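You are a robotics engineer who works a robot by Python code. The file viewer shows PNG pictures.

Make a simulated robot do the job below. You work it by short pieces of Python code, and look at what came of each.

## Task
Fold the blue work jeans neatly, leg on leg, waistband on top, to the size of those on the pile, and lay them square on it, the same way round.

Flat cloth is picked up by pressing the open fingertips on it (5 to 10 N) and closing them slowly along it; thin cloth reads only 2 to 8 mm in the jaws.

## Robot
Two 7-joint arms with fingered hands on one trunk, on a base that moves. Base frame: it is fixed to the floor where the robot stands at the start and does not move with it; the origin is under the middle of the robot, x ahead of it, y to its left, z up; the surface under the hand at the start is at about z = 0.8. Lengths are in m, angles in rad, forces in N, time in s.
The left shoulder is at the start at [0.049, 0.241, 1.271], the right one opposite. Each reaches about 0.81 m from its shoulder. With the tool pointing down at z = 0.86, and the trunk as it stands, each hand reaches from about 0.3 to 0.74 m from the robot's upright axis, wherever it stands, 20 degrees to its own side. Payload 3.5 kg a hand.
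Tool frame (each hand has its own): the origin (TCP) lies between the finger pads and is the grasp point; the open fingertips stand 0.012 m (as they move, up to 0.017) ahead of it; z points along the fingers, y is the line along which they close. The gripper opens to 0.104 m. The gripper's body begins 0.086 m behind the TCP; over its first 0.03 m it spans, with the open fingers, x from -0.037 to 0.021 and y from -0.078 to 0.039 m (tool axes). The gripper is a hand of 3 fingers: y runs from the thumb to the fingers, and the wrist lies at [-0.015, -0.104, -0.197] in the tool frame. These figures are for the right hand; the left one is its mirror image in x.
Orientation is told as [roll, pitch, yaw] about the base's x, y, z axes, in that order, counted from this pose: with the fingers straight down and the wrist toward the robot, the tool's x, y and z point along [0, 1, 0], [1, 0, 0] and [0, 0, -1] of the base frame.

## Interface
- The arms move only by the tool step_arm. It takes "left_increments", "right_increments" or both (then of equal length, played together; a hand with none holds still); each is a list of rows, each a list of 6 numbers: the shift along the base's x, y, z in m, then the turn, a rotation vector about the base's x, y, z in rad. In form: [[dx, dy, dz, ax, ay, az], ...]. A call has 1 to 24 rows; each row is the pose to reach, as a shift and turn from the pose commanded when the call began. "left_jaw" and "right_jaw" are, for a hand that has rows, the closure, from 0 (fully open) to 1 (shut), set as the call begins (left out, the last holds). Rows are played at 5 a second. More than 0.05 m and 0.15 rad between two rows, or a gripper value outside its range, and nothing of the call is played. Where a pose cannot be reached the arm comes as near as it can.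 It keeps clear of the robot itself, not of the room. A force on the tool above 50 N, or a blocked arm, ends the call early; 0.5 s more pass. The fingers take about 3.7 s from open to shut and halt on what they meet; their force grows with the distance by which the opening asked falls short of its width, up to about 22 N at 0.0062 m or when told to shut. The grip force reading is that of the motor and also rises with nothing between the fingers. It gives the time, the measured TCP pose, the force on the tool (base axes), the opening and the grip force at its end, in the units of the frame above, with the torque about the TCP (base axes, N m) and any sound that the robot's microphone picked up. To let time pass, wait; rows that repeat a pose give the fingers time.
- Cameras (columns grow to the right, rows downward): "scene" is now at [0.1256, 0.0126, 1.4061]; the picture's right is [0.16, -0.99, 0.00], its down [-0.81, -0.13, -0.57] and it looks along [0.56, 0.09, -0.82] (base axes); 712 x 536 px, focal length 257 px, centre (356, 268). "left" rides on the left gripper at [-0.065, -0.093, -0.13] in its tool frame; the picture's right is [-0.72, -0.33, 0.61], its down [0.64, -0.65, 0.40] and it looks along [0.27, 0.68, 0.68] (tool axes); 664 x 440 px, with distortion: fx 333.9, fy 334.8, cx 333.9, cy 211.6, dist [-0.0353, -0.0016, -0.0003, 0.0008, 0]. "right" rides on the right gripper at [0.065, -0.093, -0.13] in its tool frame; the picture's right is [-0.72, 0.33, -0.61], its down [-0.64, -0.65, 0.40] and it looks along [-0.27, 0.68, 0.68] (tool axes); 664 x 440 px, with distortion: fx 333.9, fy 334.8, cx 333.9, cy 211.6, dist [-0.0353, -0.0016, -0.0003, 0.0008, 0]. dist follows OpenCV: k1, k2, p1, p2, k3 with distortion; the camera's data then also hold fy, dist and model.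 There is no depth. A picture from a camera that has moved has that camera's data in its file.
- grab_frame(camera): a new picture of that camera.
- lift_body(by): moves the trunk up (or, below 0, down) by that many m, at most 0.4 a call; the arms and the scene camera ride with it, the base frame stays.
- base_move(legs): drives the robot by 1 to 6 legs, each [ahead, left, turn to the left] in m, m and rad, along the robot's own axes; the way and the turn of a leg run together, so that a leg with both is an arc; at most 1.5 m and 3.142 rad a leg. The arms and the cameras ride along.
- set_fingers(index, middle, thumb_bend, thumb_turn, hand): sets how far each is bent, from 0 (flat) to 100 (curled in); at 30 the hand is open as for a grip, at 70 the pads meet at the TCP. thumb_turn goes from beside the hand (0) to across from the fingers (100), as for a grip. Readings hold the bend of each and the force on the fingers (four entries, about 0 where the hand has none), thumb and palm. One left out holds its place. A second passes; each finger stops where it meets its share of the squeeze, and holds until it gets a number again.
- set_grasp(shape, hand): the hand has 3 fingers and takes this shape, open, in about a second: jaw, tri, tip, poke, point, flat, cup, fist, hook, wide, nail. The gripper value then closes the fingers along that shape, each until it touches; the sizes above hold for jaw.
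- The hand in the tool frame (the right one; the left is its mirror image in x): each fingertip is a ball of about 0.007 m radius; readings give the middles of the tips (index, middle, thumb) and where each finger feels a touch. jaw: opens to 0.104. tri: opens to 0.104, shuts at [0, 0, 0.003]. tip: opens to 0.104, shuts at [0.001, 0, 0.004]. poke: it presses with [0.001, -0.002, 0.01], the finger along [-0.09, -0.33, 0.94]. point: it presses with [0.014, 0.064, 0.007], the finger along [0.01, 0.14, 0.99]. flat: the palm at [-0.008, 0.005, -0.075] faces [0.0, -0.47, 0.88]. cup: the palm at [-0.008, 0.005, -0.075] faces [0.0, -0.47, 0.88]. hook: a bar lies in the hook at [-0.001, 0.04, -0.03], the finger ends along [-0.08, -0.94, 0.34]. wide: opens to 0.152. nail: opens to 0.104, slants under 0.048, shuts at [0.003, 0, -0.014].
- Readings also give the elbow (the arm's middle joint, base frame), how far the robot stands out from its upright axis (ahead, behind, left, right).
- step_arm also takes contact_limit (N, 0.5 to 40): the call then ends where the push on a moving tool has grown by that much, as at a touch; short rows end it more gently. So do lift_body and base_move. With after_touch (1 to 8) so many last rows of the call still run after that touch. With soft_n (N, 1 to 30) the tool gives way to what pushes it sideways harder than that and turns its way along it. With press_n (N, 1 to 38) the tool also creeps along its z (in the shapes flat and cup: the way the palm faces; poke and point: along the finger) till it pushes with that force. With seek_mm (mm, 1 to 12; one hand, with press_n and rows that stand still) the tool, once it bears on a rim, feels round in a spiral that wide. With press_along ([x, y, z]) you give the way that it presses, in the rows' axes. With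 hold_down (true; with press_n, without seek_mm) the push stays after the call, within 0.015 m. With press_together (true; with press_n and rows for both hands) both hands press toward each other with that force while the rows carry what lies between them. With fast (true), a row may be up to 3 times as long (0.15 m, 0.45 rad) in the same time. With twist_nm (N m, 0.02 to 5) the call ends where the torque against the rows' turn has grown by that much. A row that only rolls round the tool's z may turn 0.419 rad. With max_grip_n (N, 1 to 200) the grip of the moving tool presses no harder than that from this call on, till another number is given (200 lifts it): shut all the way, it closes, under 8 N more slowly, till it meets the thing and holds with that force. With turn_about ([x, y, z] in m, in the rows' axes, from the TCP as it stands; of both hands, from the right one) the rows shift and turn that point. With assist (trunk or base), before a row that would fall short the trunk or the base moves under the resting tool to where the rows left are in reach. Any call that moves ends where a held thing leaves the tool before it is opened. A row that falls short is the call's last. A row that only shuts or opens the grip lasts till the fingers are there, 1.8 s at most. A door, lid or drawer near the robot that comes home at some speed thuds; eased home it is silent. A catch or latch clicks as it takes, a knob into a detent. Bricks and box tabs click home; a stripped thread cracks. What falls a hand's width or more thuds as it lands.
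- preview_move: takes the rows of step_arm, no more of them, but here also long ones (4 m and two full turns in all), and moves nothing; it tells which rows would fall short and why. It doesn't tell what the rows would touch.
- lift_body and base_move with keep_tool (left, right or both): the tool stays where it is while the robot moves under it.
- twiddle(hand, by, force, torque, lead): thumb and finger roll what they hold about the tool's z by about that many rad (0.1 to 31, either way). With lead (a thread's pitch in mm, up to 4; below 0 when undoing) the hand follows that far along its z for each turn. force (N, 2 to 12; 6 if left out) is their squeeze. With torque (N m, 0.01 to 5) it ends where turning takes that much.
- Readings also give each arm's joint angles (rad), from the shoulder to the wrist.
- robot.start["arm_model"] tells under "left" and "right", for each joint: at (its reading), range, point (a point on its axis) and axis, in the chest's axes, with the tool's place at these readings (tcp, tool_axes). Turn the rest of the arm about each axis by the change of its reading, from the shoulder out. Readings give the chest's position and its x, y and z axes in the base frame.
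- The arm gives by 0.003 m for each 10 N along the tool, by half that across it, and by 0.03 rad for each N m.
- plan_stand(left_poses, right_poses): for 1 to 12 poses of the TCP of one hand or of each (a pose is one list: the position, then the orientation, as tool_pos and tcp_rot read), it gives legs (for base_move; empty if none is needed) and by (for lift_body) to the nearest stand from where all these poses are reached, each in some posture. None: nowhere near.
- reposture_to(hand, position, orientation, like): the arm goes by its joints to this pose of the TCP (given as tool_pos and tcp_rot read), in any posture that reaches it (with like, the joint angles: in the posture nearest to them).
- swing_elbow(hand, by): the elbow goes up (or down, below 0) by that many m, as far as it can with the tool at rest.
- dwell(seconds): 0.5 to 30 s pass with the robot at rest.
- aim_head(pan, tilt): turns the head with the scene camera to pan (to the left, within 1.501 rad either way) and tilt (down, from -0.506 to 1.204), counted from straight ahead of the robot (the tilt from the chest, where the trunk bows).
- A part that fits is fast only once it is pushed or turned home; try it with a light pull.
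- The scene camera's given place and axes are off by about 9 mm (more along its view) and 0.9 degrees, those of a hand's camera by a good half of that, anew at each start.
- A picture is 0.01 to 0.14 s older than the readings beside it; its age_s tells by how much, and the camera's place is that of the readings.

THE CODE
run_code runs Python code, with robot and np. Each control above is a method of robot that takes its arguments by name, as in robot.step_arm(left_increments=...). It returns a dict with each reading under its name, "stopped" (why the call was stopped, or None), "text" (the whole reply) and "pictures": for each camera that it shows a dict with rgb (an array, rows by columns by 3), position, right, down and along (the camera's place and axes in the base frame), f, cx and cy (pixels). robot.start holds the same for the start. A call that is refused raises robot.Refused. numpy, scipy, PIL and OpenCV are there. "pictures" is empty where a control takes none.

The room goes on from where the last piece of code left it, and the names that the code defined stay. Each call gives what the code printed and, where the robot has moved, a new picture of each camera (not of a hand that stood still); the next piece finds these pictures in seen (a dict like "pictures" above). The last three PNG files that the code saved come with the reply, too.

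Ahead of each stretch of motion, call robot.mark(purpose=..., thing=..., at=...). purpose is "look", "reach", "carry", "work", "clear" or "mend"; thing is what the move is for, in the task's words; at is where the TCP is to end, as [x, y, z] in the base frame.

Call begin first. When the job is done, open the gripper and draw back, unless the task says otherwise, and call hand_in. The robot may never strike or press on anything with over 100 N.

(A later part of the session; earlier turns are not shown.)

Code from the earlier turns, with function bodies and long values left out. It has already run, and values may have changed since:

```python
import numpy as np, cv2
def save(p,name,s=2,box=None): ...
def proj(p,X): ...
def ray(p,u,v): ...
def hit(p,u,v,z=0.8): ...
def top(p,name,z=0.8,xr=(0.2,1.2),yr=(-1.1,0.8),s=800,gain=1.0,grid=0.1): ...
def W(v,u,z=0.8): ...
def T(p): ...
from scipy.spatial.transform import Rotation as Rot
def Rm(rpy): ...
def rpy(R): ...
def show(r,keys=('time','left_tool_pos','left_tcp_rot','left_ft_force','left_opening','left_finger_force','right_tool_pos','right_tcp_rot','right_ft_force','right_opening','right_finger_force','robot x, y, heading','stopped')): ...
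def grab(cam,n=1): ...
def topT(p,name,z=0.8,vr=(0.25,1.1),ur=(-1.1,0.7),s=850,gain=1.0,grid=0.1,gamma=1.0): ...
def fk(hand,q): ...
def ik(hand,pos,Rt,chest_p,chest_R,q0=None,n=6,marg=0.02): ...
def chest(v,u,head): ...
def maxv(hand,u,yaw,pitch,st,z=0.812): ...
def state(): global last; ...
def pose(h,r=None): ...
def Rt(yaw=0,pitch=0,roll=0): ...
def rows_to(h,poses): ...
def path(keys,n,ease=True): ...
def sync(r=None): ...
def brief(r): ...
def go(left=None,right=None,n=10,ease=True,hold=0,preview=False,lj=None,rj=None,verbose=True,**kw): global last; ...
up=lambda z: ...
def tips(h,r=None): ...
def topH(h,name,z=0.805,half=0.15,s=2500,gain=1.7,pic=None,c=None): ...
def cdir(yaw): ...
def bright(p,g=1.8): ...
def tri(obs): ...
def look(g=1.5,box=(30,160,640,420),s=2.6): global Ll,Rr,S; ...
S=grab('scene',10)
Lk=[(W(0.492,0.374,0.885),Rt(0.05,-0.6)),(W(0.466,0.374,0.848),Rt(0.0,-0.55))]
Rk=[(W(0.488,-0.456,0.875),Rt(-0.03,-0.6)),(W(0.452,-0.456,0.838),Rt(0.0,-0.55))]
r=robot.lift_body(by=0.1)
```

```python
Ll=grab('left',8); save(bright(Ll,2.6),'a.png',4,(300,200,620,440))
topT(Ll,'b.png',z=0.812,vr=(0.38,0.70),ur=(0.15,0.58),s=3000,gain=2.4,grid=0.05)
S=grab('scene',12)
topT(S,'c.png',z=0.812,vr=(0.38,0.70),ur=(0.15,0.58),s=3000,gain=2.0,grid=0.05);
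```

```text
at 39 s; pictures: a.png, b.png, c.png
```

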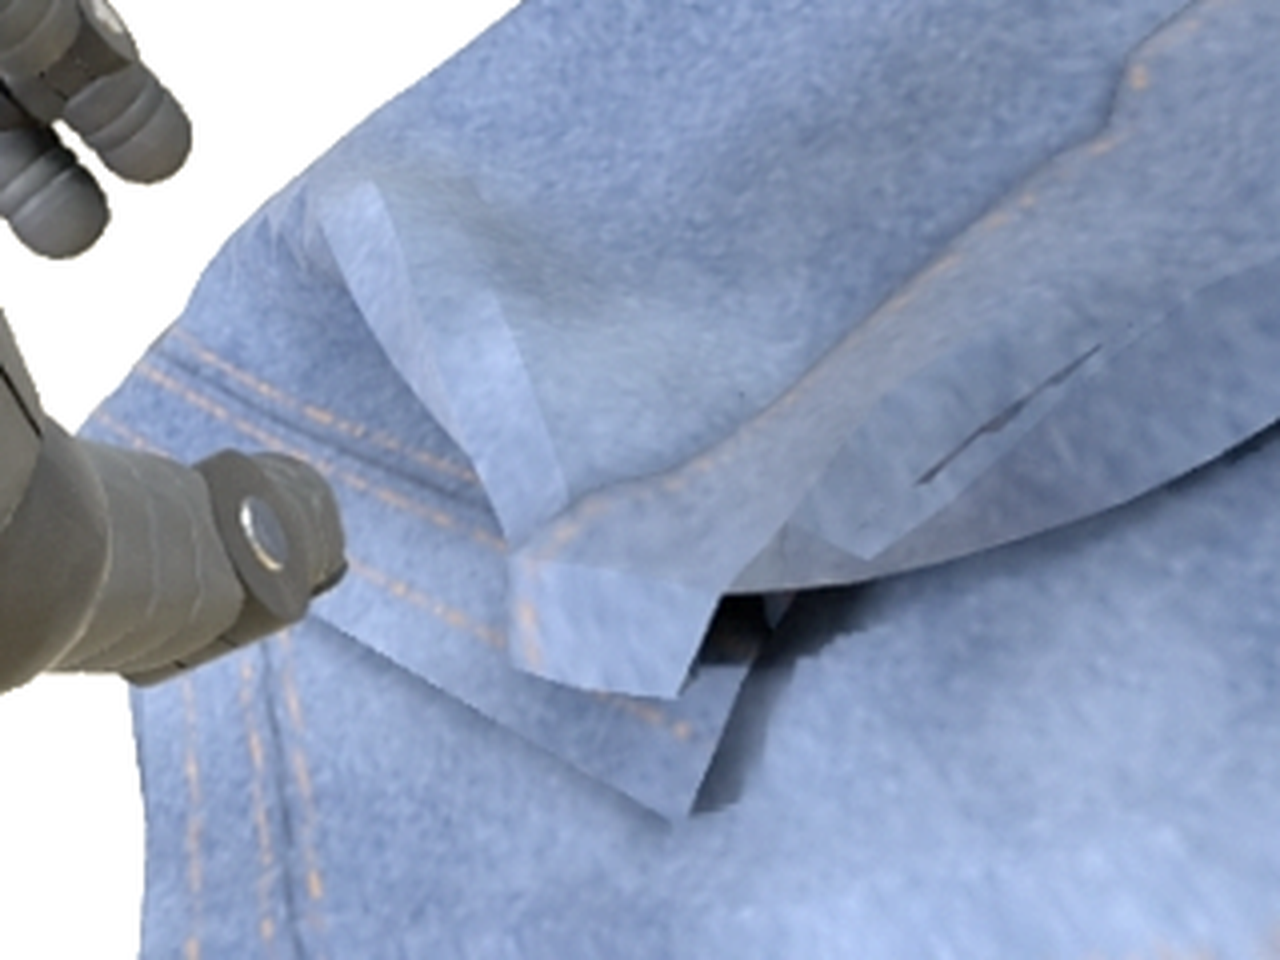

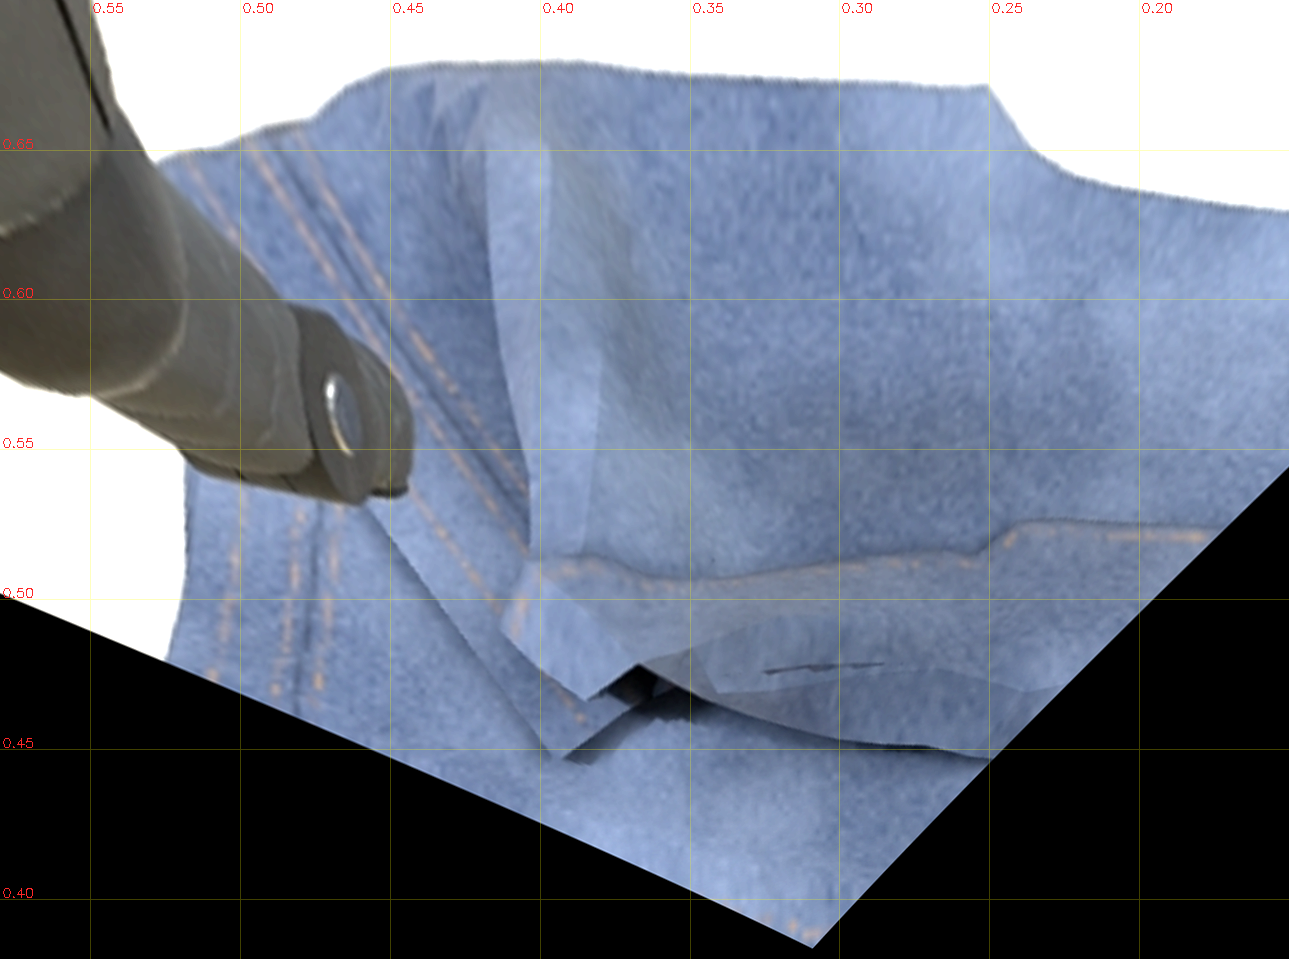

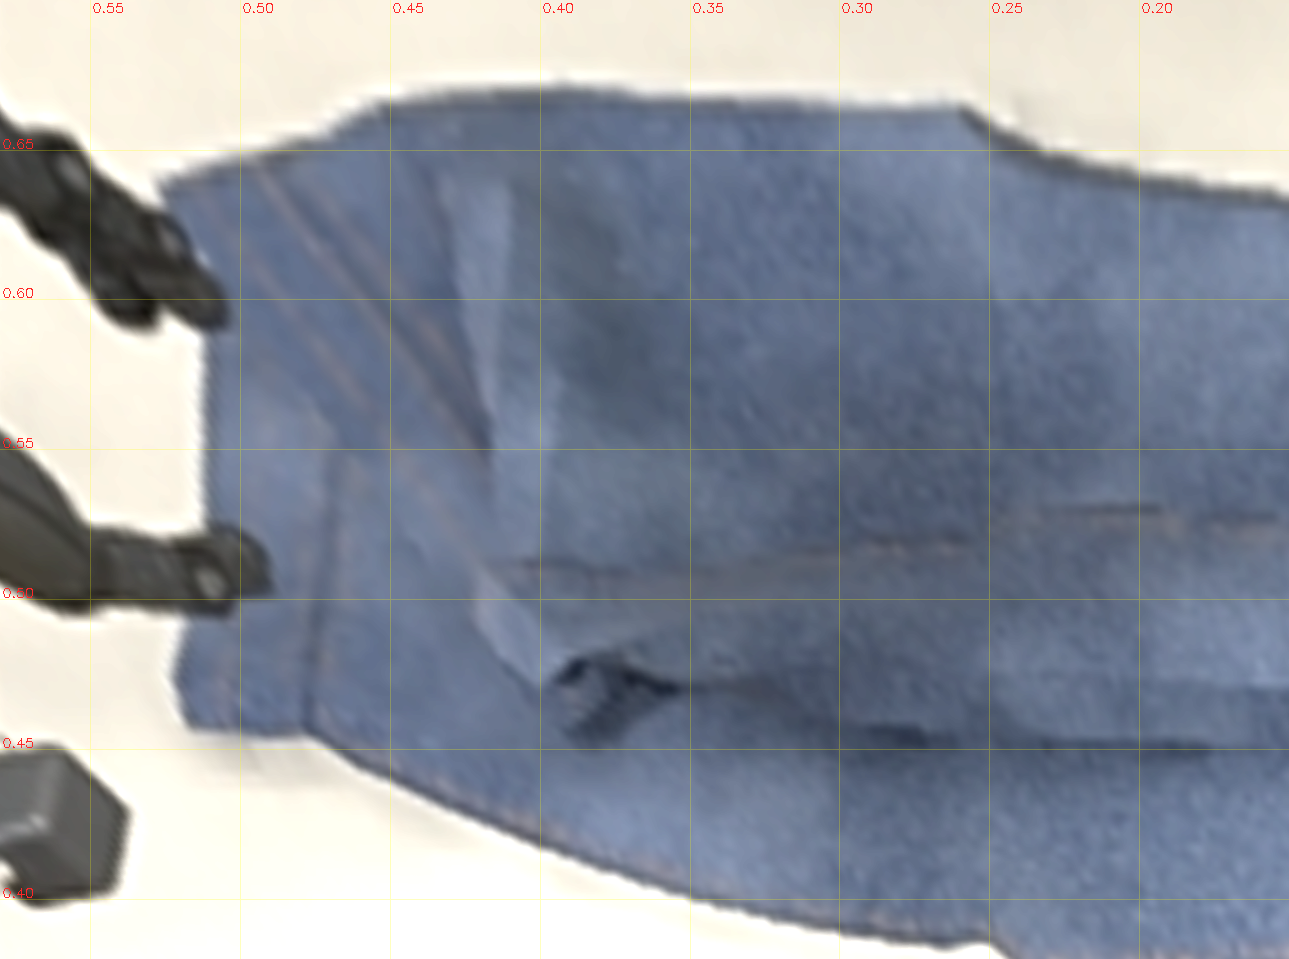

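```python
FT={'left':np.array([0.0026,0.0583,0.0032]),'right':np.array([-0.0026,0.0586,0.003])}
def ftip(h,v,u,zb,R):  # TCP pose that puts the open finger pair's balls at (v,u), bottom at zb
    return (W(v,u,zb+0.007)-R@FT[h],R)
Rs=Rt(0,0.12)
Lk=[ftip('left',0.54,0.23,0.90,Rt(0,0.0)),ftip('left',0.547,0.17,0.84,Rs),ftip('left',0.547,0.17,0.809,Rs)]
Rk=[ftip('right',0.505,-0.33,0.90,Rt(0,0.0)),ftip('right',0.507,-0.28,0.84,Rs),ftip('right',0.507,-0.28,0.809,Rs)]
go(Lk+[ftip('left',0.36,0.17,0.809,Rs)],Rk+[ftip('right',0.37,-0.28,0.809,Rs)],n=22,preview=True)
```

```text
every row is in reach
left fingertips at the last pose, as now bent (base frame): [[0.299, 0.213, 0.82], [0.296, 0.23, 0.82], [0.242, 0.21, 0.828]]
right fingertips at the last pose, as now bent (base frame): [[0.379, -0.212, 0.819], [0.382, -0.229, 0.819], [0.325, -0.227, 0.827]]
at 39 s; pictures: scene
```

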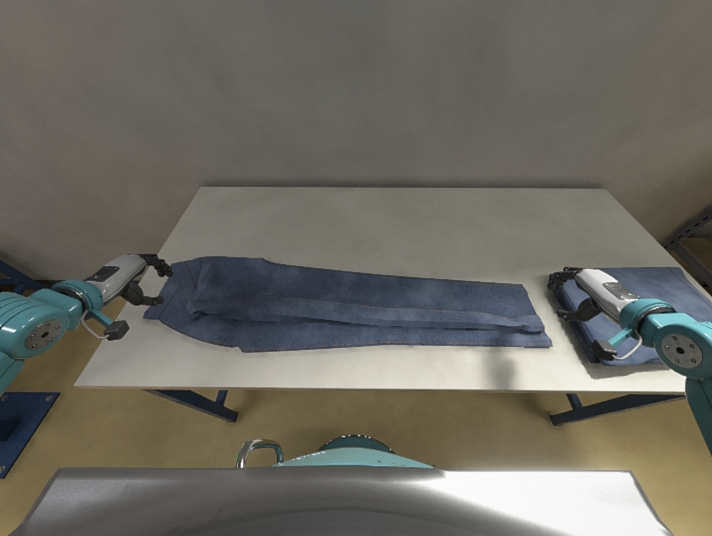

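```python
robot.mark(purpose='mend',thing='turned-back outer seam of the upper leg',at=list(Rk[-1][0]))
r=go(Lk[:2]+[ftip('left',0.547,0.17,0.818,Rs)],Rk[:2]+[ftip('right',0.507,-0.28,0.818,Rs)],n=12,lj=0.0,rj=0.0)
r=go([Lk[2]],[Rk[2]],n=2,contact_limit=3)
for h in('left','right'): print(np.round([T(t) for t in tips(h)],4))
look()
```

```text
t 41.8 stopped None
  left vuz [0.4898 0.1673 0.8363] rot [ 0.     0.117 -0.002] F [0.5, -0.4, -0.1] open 0.0959 grip 0.2 [0.1, 0.0, 0.0, 0.1, 0.0, 0.0] elb [0.169 0.321 1.008]
  right vuz [ 0.4491 -0.2776  0.8354] rot [-0.002  0.12  -0.005] F [0.1, -1.1, -0.1] open 0.1004 grip 0.1 [0.0, 0.1, 0.0, 0.1, 0.0, 0.0] elb [ 0.111 -0.387  0.991]
t 43.0 stopped None
  left vuz [0.4891 0.1679 0.8264] rot [-0.     0.122  0.004] F [0.5, -0.4, 0.4] open 0.0959 grip 0.1 [0.0, 0.0, 0.1, 0.1, 0.1, 0.0] elb [0.166 0.318 1.006]
  right vuz [ 0.4491 -0.2769  0.8262] rot [0.009 0.12  0.004] F [0.4, -0.8, 1.0] open 0.1004 grip 0.1 [0.0, 0.1, 0.0, 0.0, 0.1, 0.1] elb [ 0.109 -0.387  0.99 ]
[[0.5471 0.1624 0.8164]
 [0.547  0.1788 0.8161]
 [0.4295 0.1679 0.8329]]
[[ 0.5064 -0.2712  0.8166]
 [ 0.5057 -0.2874  0.8163]
 [ 0.3906 -0.2777  0.8318]]
at 46 s; pictures: scene, right, left, a.png, b.png
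```

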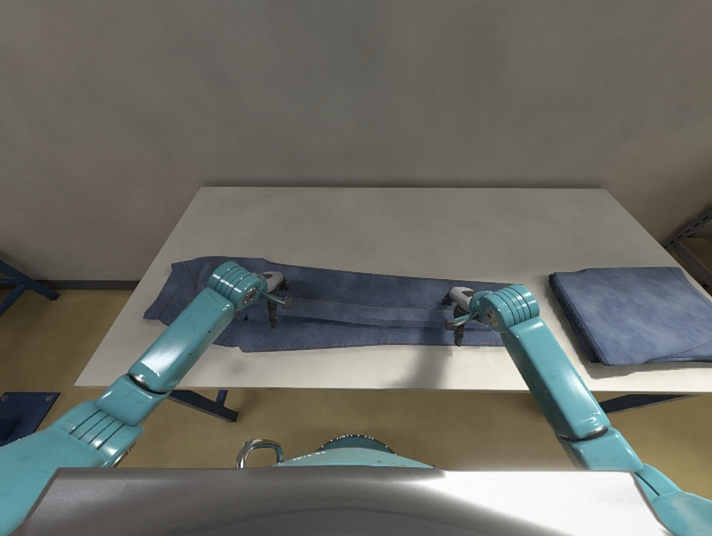

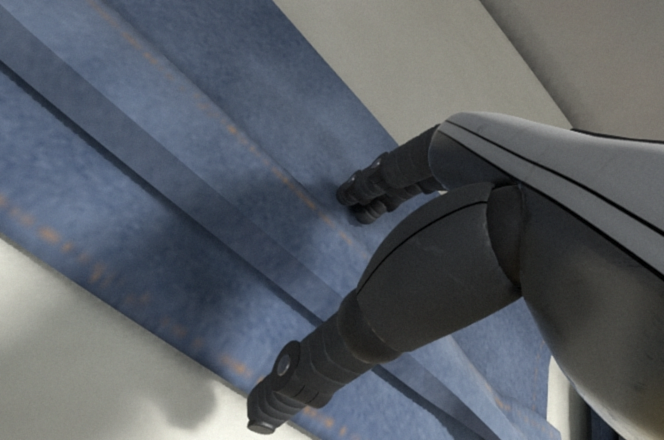

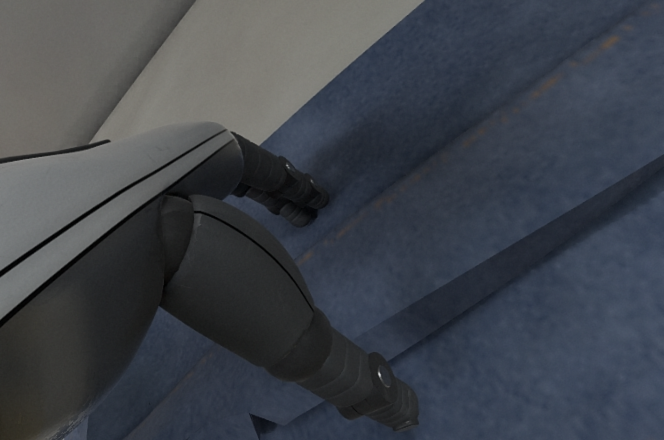

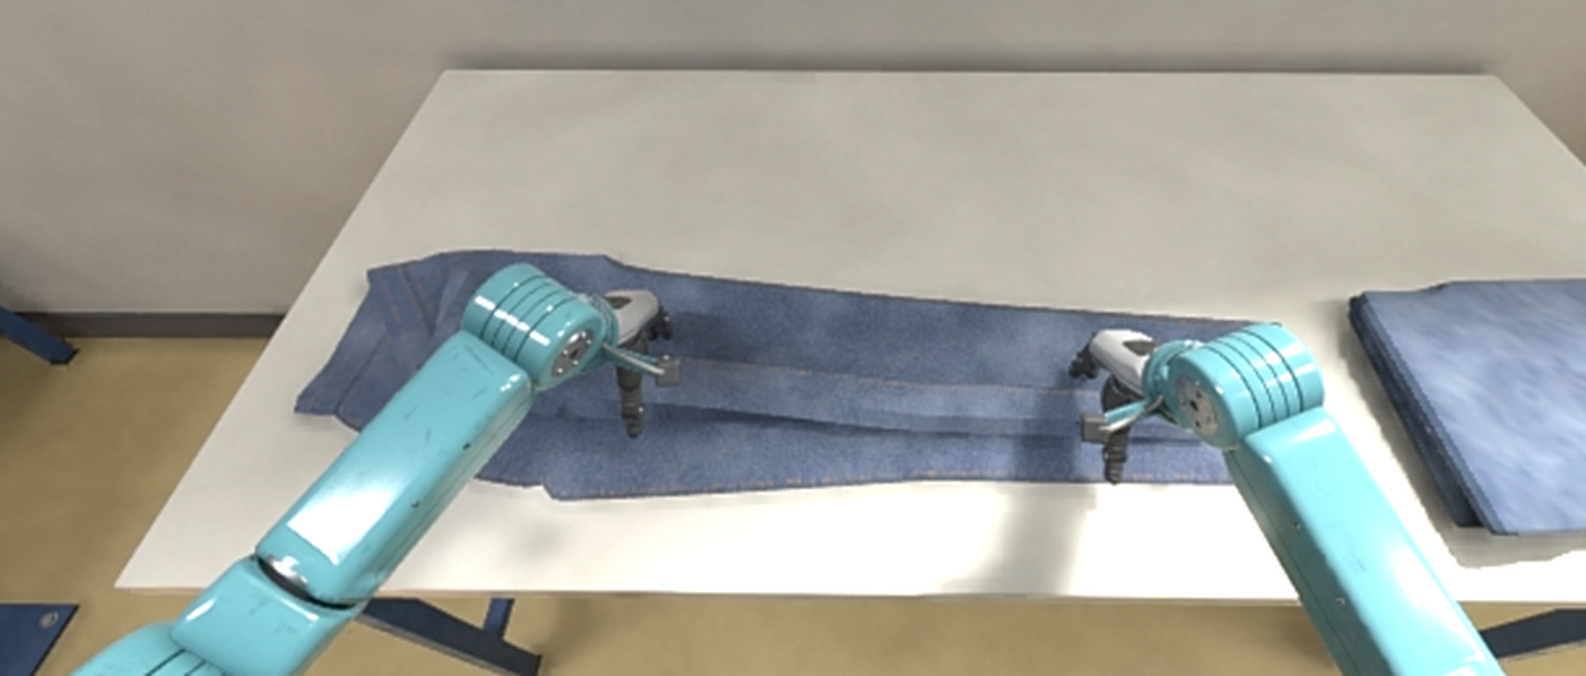

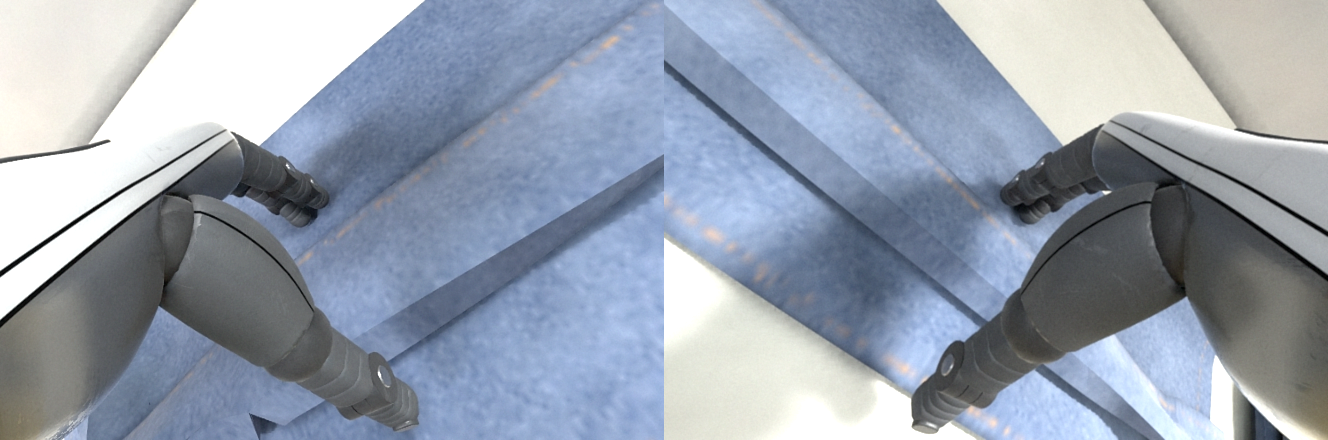

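```python
r=go([ftip('left',0.475,0.17,0.8095,Rs)],[ftip('right',0.452,-0.28,0.8098,Rs)],n=7,contact_limit=5)
look()
```

```text
t 51.6 stopped None
  left vuz [0.4175 0.1671 0.8261] rot [0.002 0.12  0.004] F [0.9, -0.2, 0.1] open 0.096 grip 0.1 [0.0, 0.1, 0.1, 0.1, 0.0, 0.0] elb [0.109 0.34  1.001]
  right vuz [ 0.394  -0.2773  0.8272] rot [0.    0.119 0.004] F [0.7, -0.6, 0.5] open 0.1006 grip 0.1 [0.0, 0.1, 0.1, 0.0, 0.0, 0.0] elb [ 0.058 -0.398  0.993]
at 55 s; pictures: scene, right, left, a.png, b.png
```

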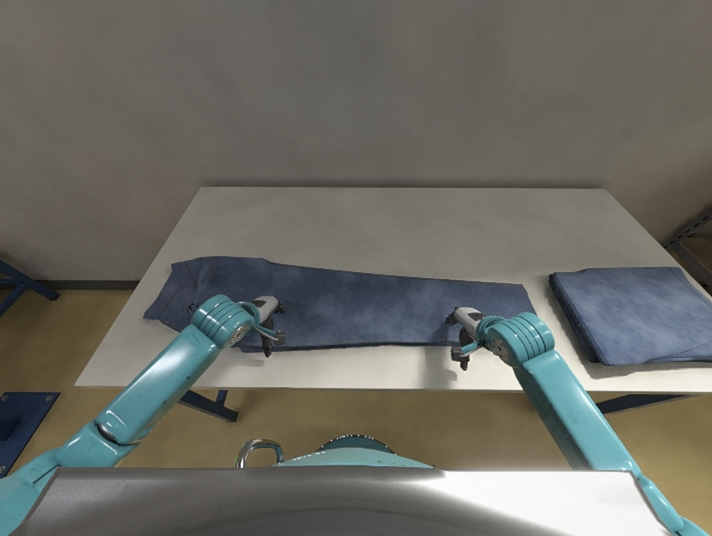

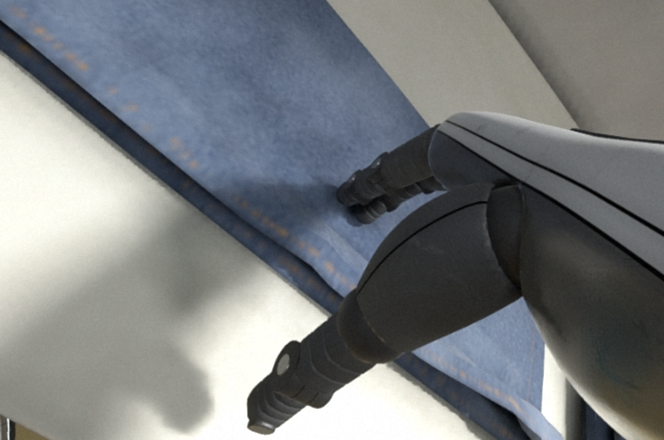

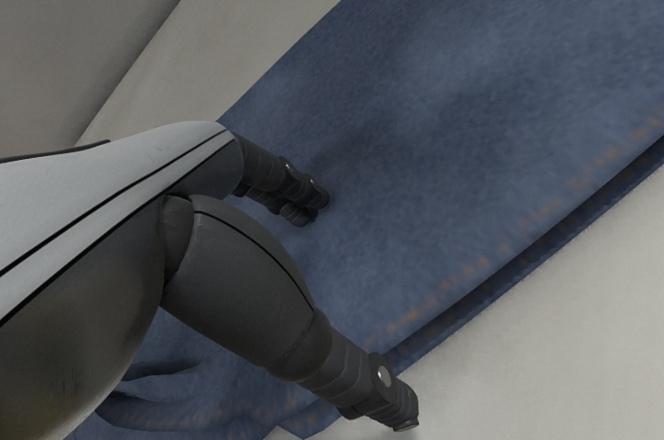

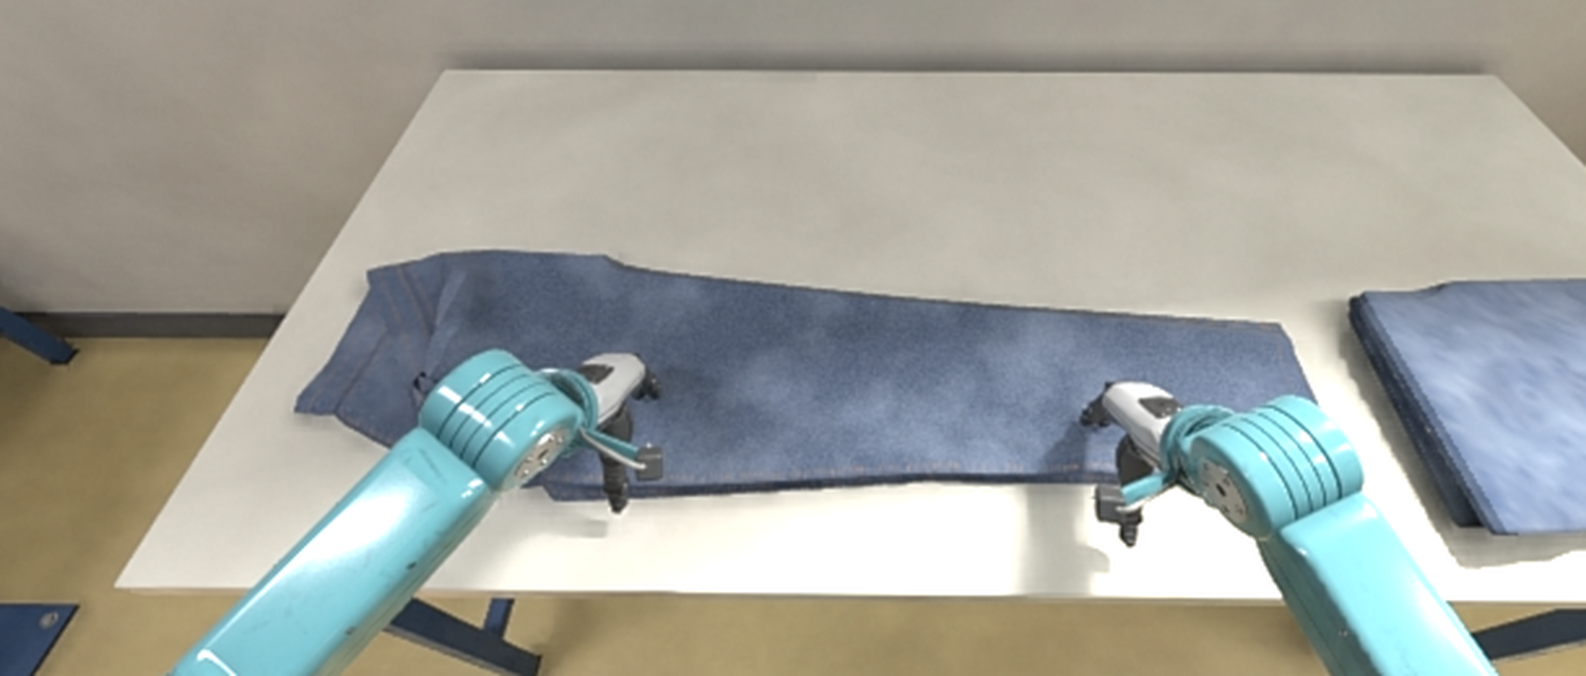

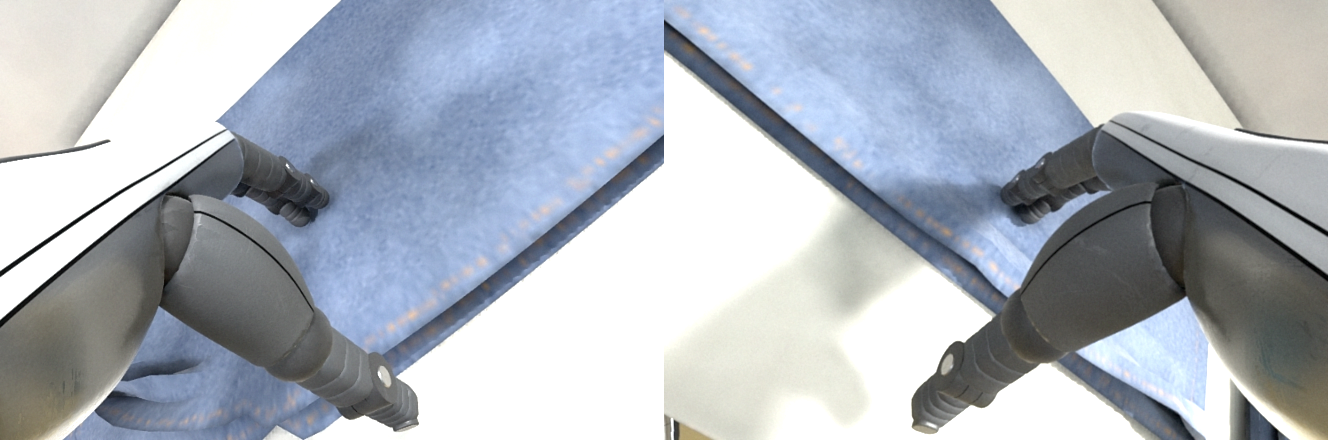

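```python
robot.mark(purpose='mend',thing='pleat at the waistband',at=list(W(0.47,0.40,0.92)))
Lk=[(W(0.415,0.19,0.88),Rt(0,0.06)),(W(0.45,0.39,0.93),Rt(0,-0.1))]
Rk=[(W(0.392,-0.30,0.88),Rt(0,0.06)),(W(0.43,-0.47,0.93),Rt(0,-0.1))]
r=go(Lk,Rk,n=10,lj=0.6,rj=0.3)
look()
topT(Ll,'c.png',z=0.812,vr=(0.36,0.70),ur=(0.15,0.58),s=3000,gain=2.2,grid=0.05);
```

```text
t 58.0 stopped None
  left vuz [0.45   0.3907 0.9308] rot [-0.005 -0.096 -0.002] F [-0.5, -0.5, -0.5] open 0.0414 grip 0.1 [0.1, 0.1, 0.0, 0.0, 0.1, 0.0] elb [0.054 0.466 1.118]
  right vuz [ 0.4308 -0.47    0.9301] rot [ 0.002 -0.094 -0.007] F [0.1, -0.7, 0.2] open 0.0707 grip 0.0 [0.0, 0.0, 0.1, 0.0, 0.1, 0.0] elb [ 0.034 -0.494  1.064]
at 58 s; pictures: scene, right, left, a.png, b.png, c.png
```

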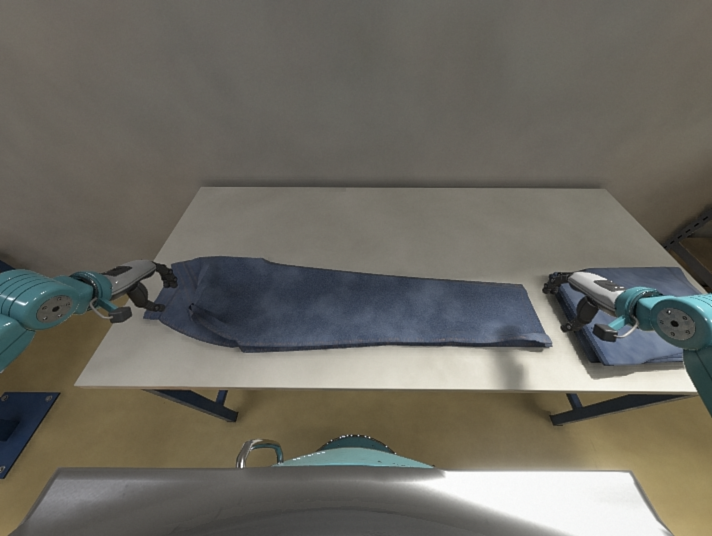

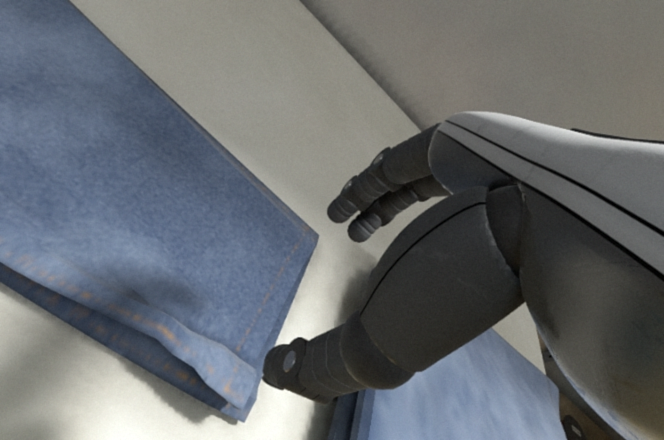

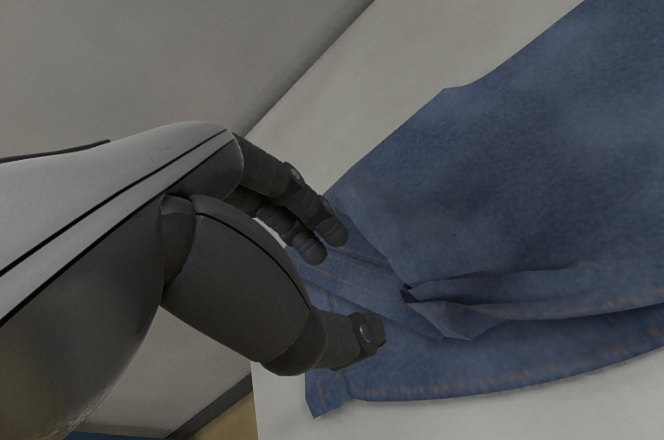

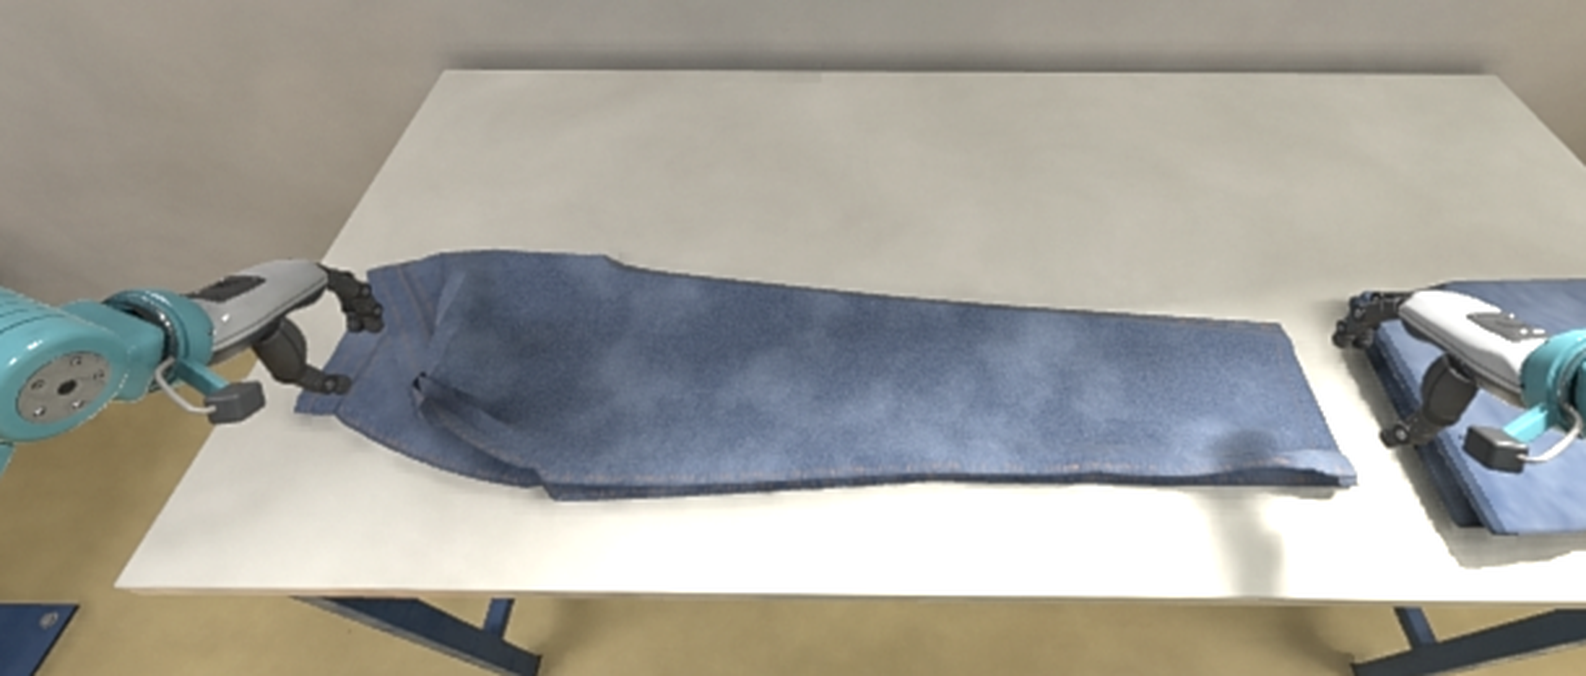

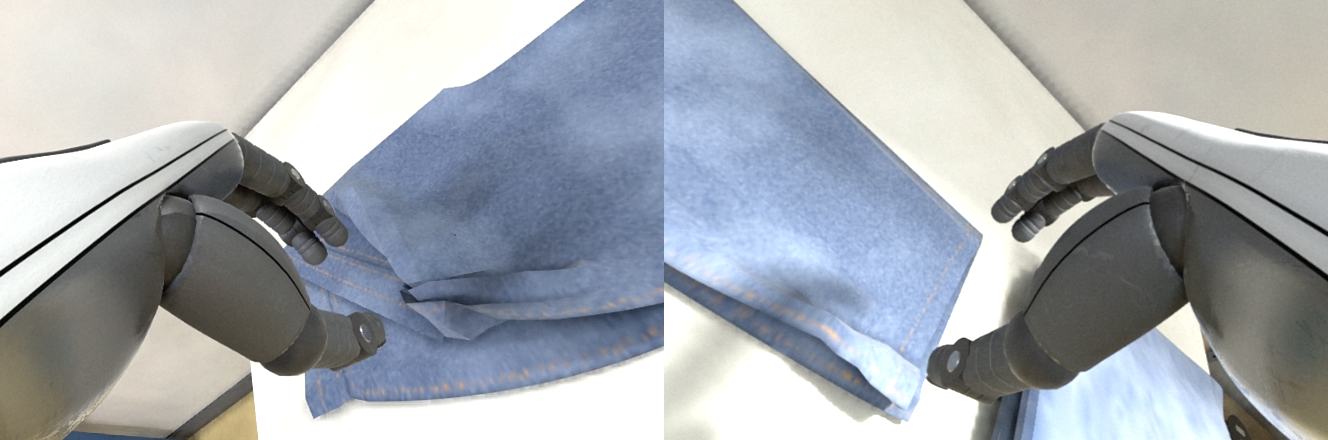

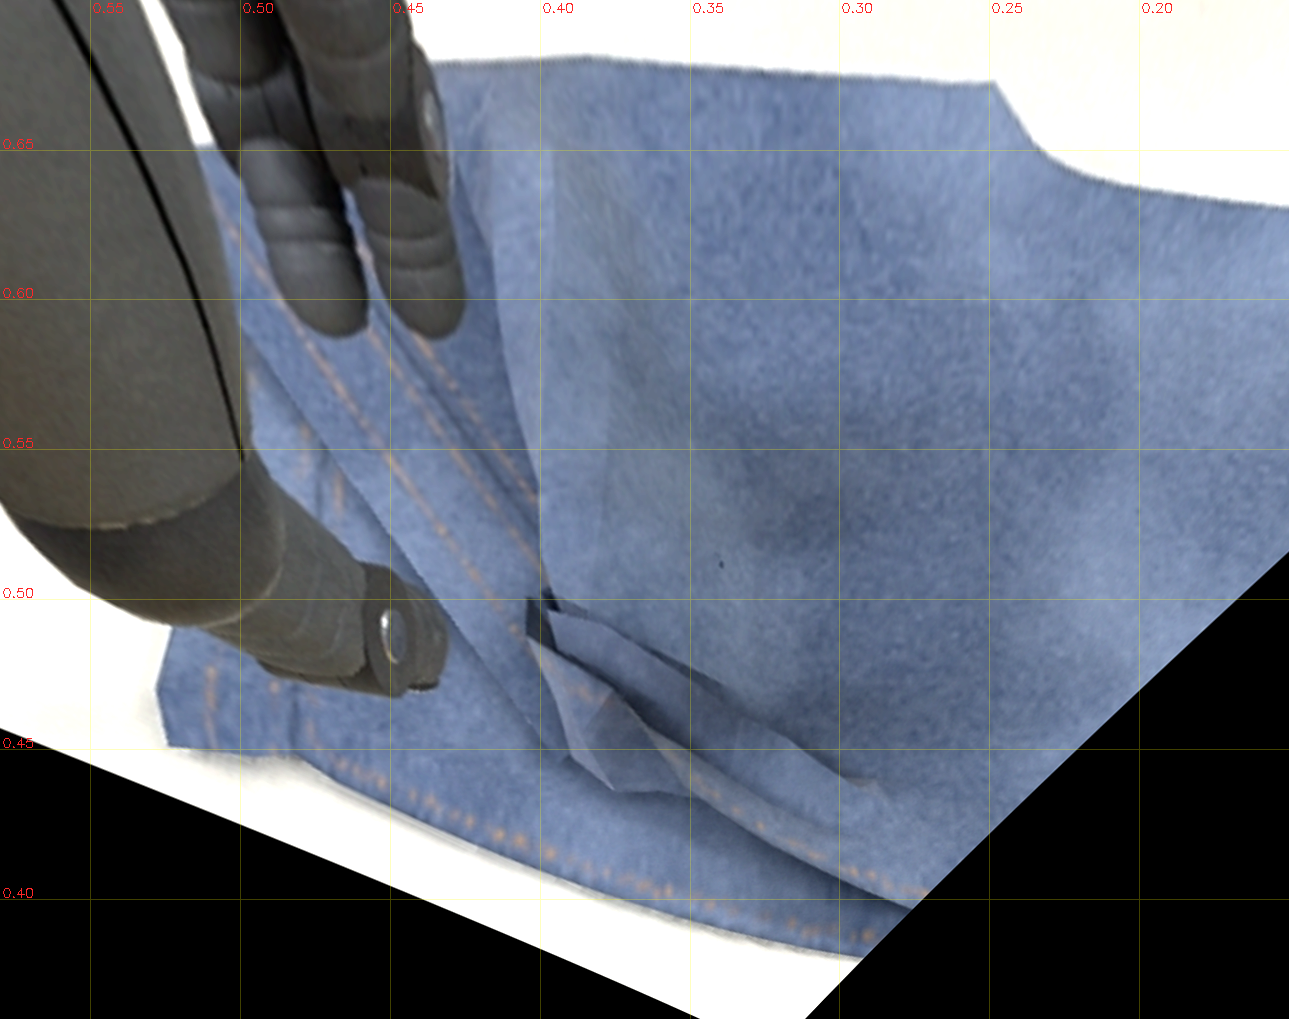

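```python
Lk=[(W(0.515,0.425,0.87),Rt(0.4,0.0)),(W(0.522,0.426,0.830),Rt(0.45,0.02))]
go(Lk+[(W(0.522,0.426,0.818),Rt(0.45,0.02)),(W(0.533,0.505,0.818),Rt(0.0,0.02))],None,n=12,preview=True)
robot.mark(purpose='mend',thing='pleat at the waistband',at=list(W(0.522,0.426,0.82)))
r=go(Lk,None,n=9,lj=0.95)
r=go([],None,n=6,press_n=3.5)
look()
topH('left','c.png',z=0.812,pic=Ll,gain=2.2);
```

```text
every row is in reach
left fingertips at the last pose, as now bent (base frame): [[0.471, 0.583, 0.813], [0.469, 0.6, 0.813], [0.416, 0.58, 0.815]]
t 60.3 stopped None
  left vuz [0.5217 0.4252 0.8296] rot [0.004 0.014 0.447] F [0.4, -0.2, 0.2] open 0.005 grip 0.1 [0.1, 0.0, 0.0, 0.0, 0.0, 0.0] elb [0.145 0.398 1.048]
  right vuz [ 0.4305 -0.47    0.9301] rot [-0.    -0.094 -0.007] F [0.5, -0.1, 0.1] open 0.0708 grip 0.1 [0.1, 0.1, 0.0, 0.0, 0.0, 0.0] elb [ 0.033 -0.494  1.064]
t 61.8 stopped None
  left vuz [0.5218 0.4256 0.8218] rot [0.004 0.014 0.447] F [0.4, -0.9, 0.5] open 0.0048 grip 0.2 [0.0, 0.0, 0.1, 0.1, 0.0, 0.0] elb [0.145 0.395 1.046]
  right vuz [ 0.4305 -0.4701  0.9301] rot [-0.    -0.094 -0.007] F [0.4, -0.5, -0.1] open 0.0708 grip 0.2 [0.1, 0.0, 0.0, 0.1, 0.0, 0.0] elb [ 0.033 -0.494  1.064]
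at 62 s; pictures: scene, left, a.png, b.png, c.png
```

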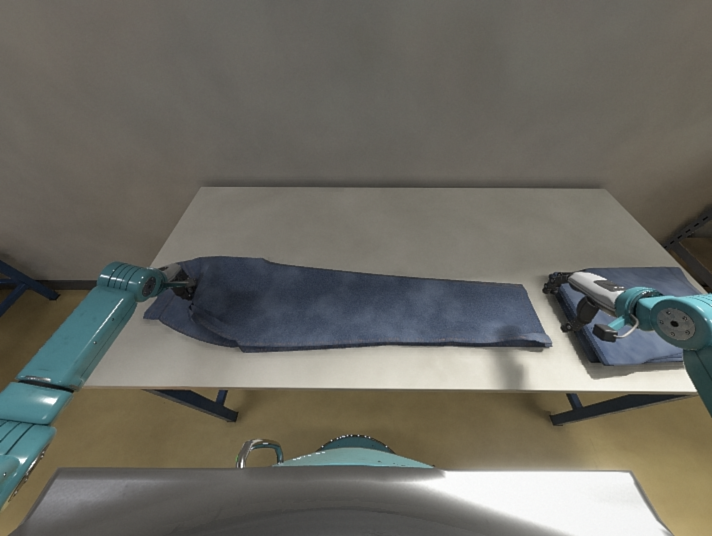

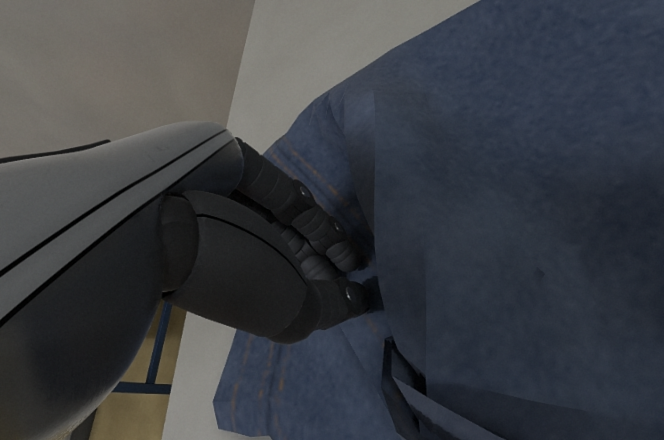

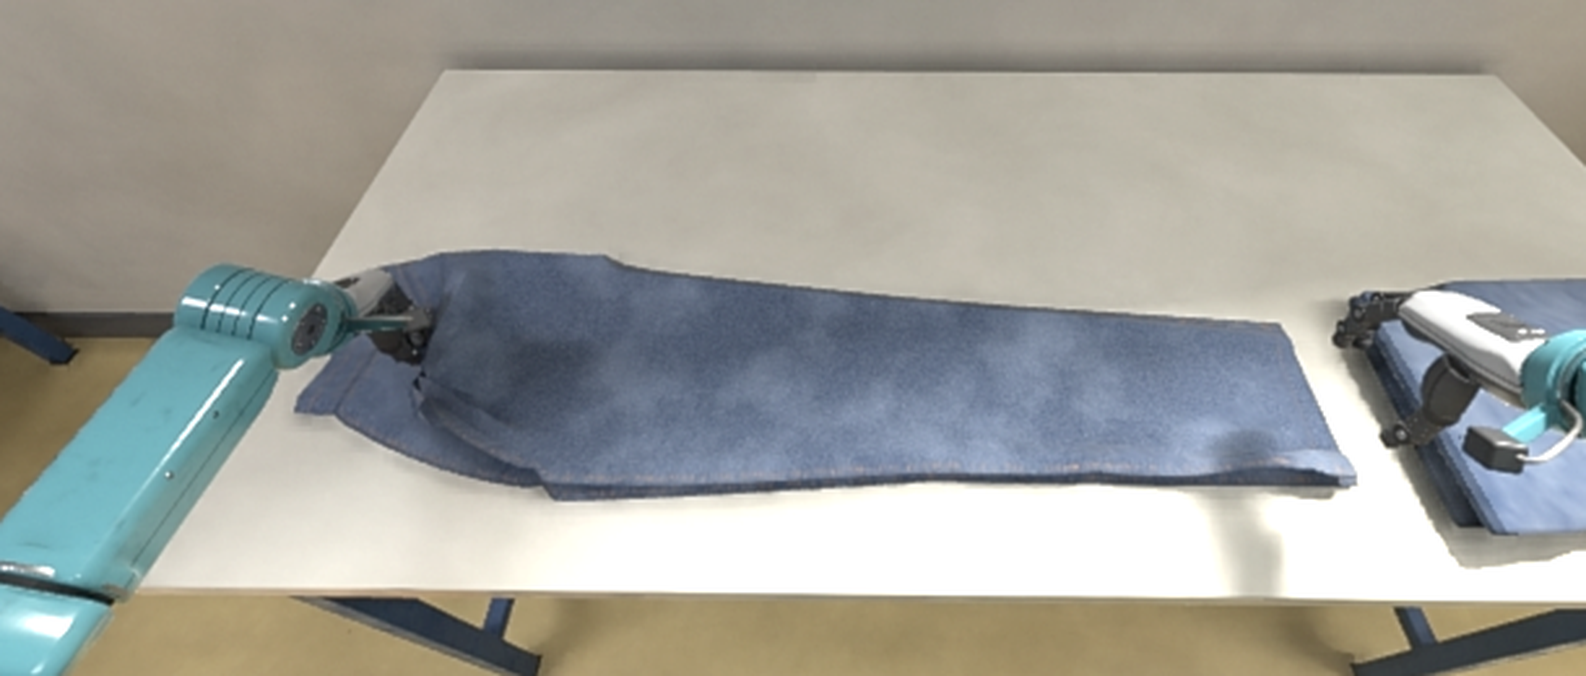

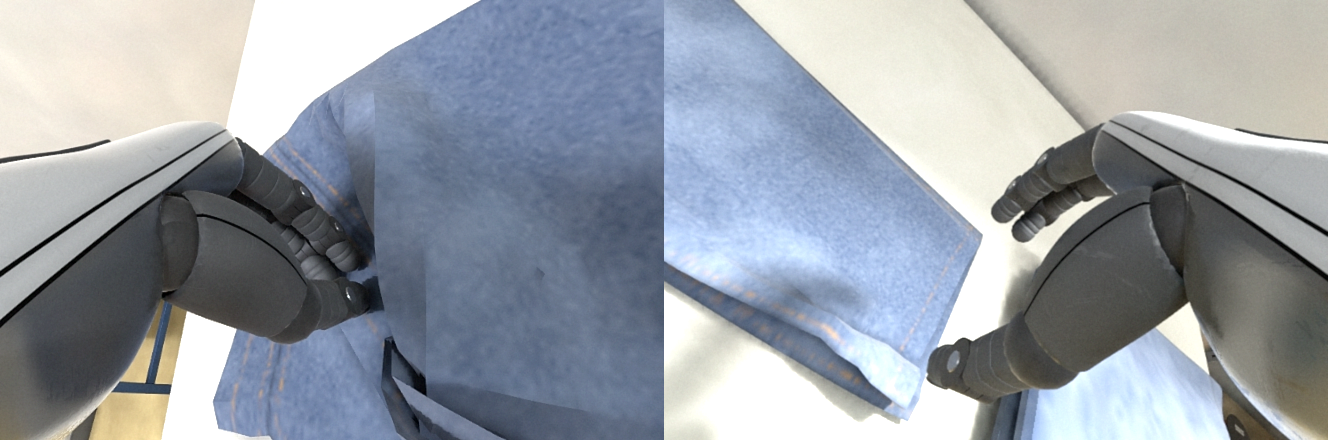

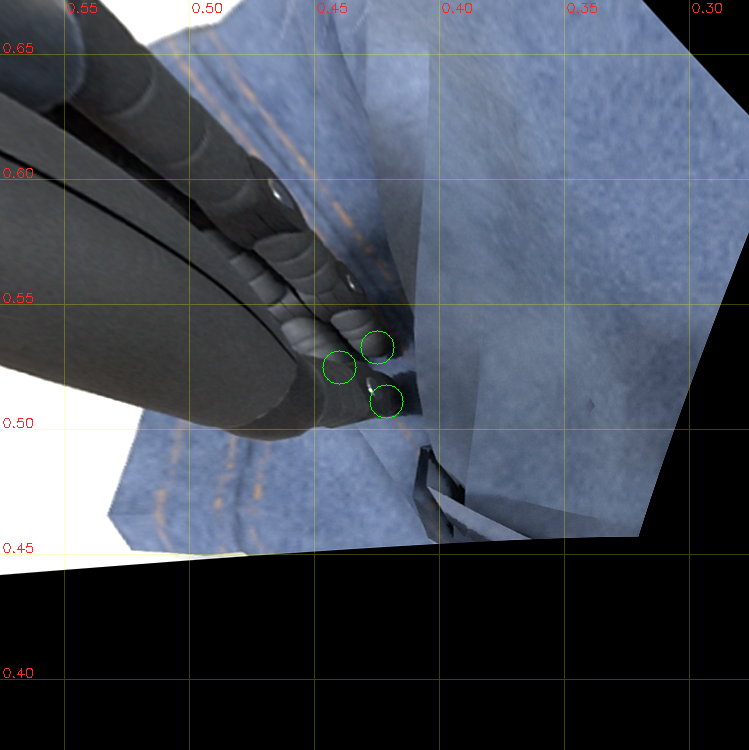

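```python
def rows_from(h,poses):
    p0,R0_=pose(h); return [[float(x) for x in np.r_[p-p0,Rot.from_matrix(R@R0_.T).as_rotvec()]] for p,R in poses]
p0,Rc=pose('left'); a=(p0-up(0.002),Rc)
ps=[a]*4+path([a,(W(0.524,0.468,a[0][2]),Rt(0.22,0.02))],8)
r=robot.step_arm(left_increments=rows_from('left',ps),press_n=3.5); last=r; brief(r)
look()
```

```text
t 64.6 stopped None
  left vuz [0.5238 0.4677 0.8156] rot [0.    0.021 0.223] F [-0.2, -0.9, 1.0] open 0.0064 grip 6.9 [0.1, 0.0, 0.0, 0.1, 0.0, 0.0] elb [0.152 0.418 1.07 ]
  right vuz [ 0.4304 -0.4701  0.9301] rot [-0.    -0.094 -0.007] F [0.1, -0.3, -0.1] open 0.0708 grip 0.1 [0.0, 0.0, 0.1, 0.1, 0.0, 0.0] elb [ 0.033 -0.494  1.064]
at 65 s; pictures: scene, left, a.png, b.png
```

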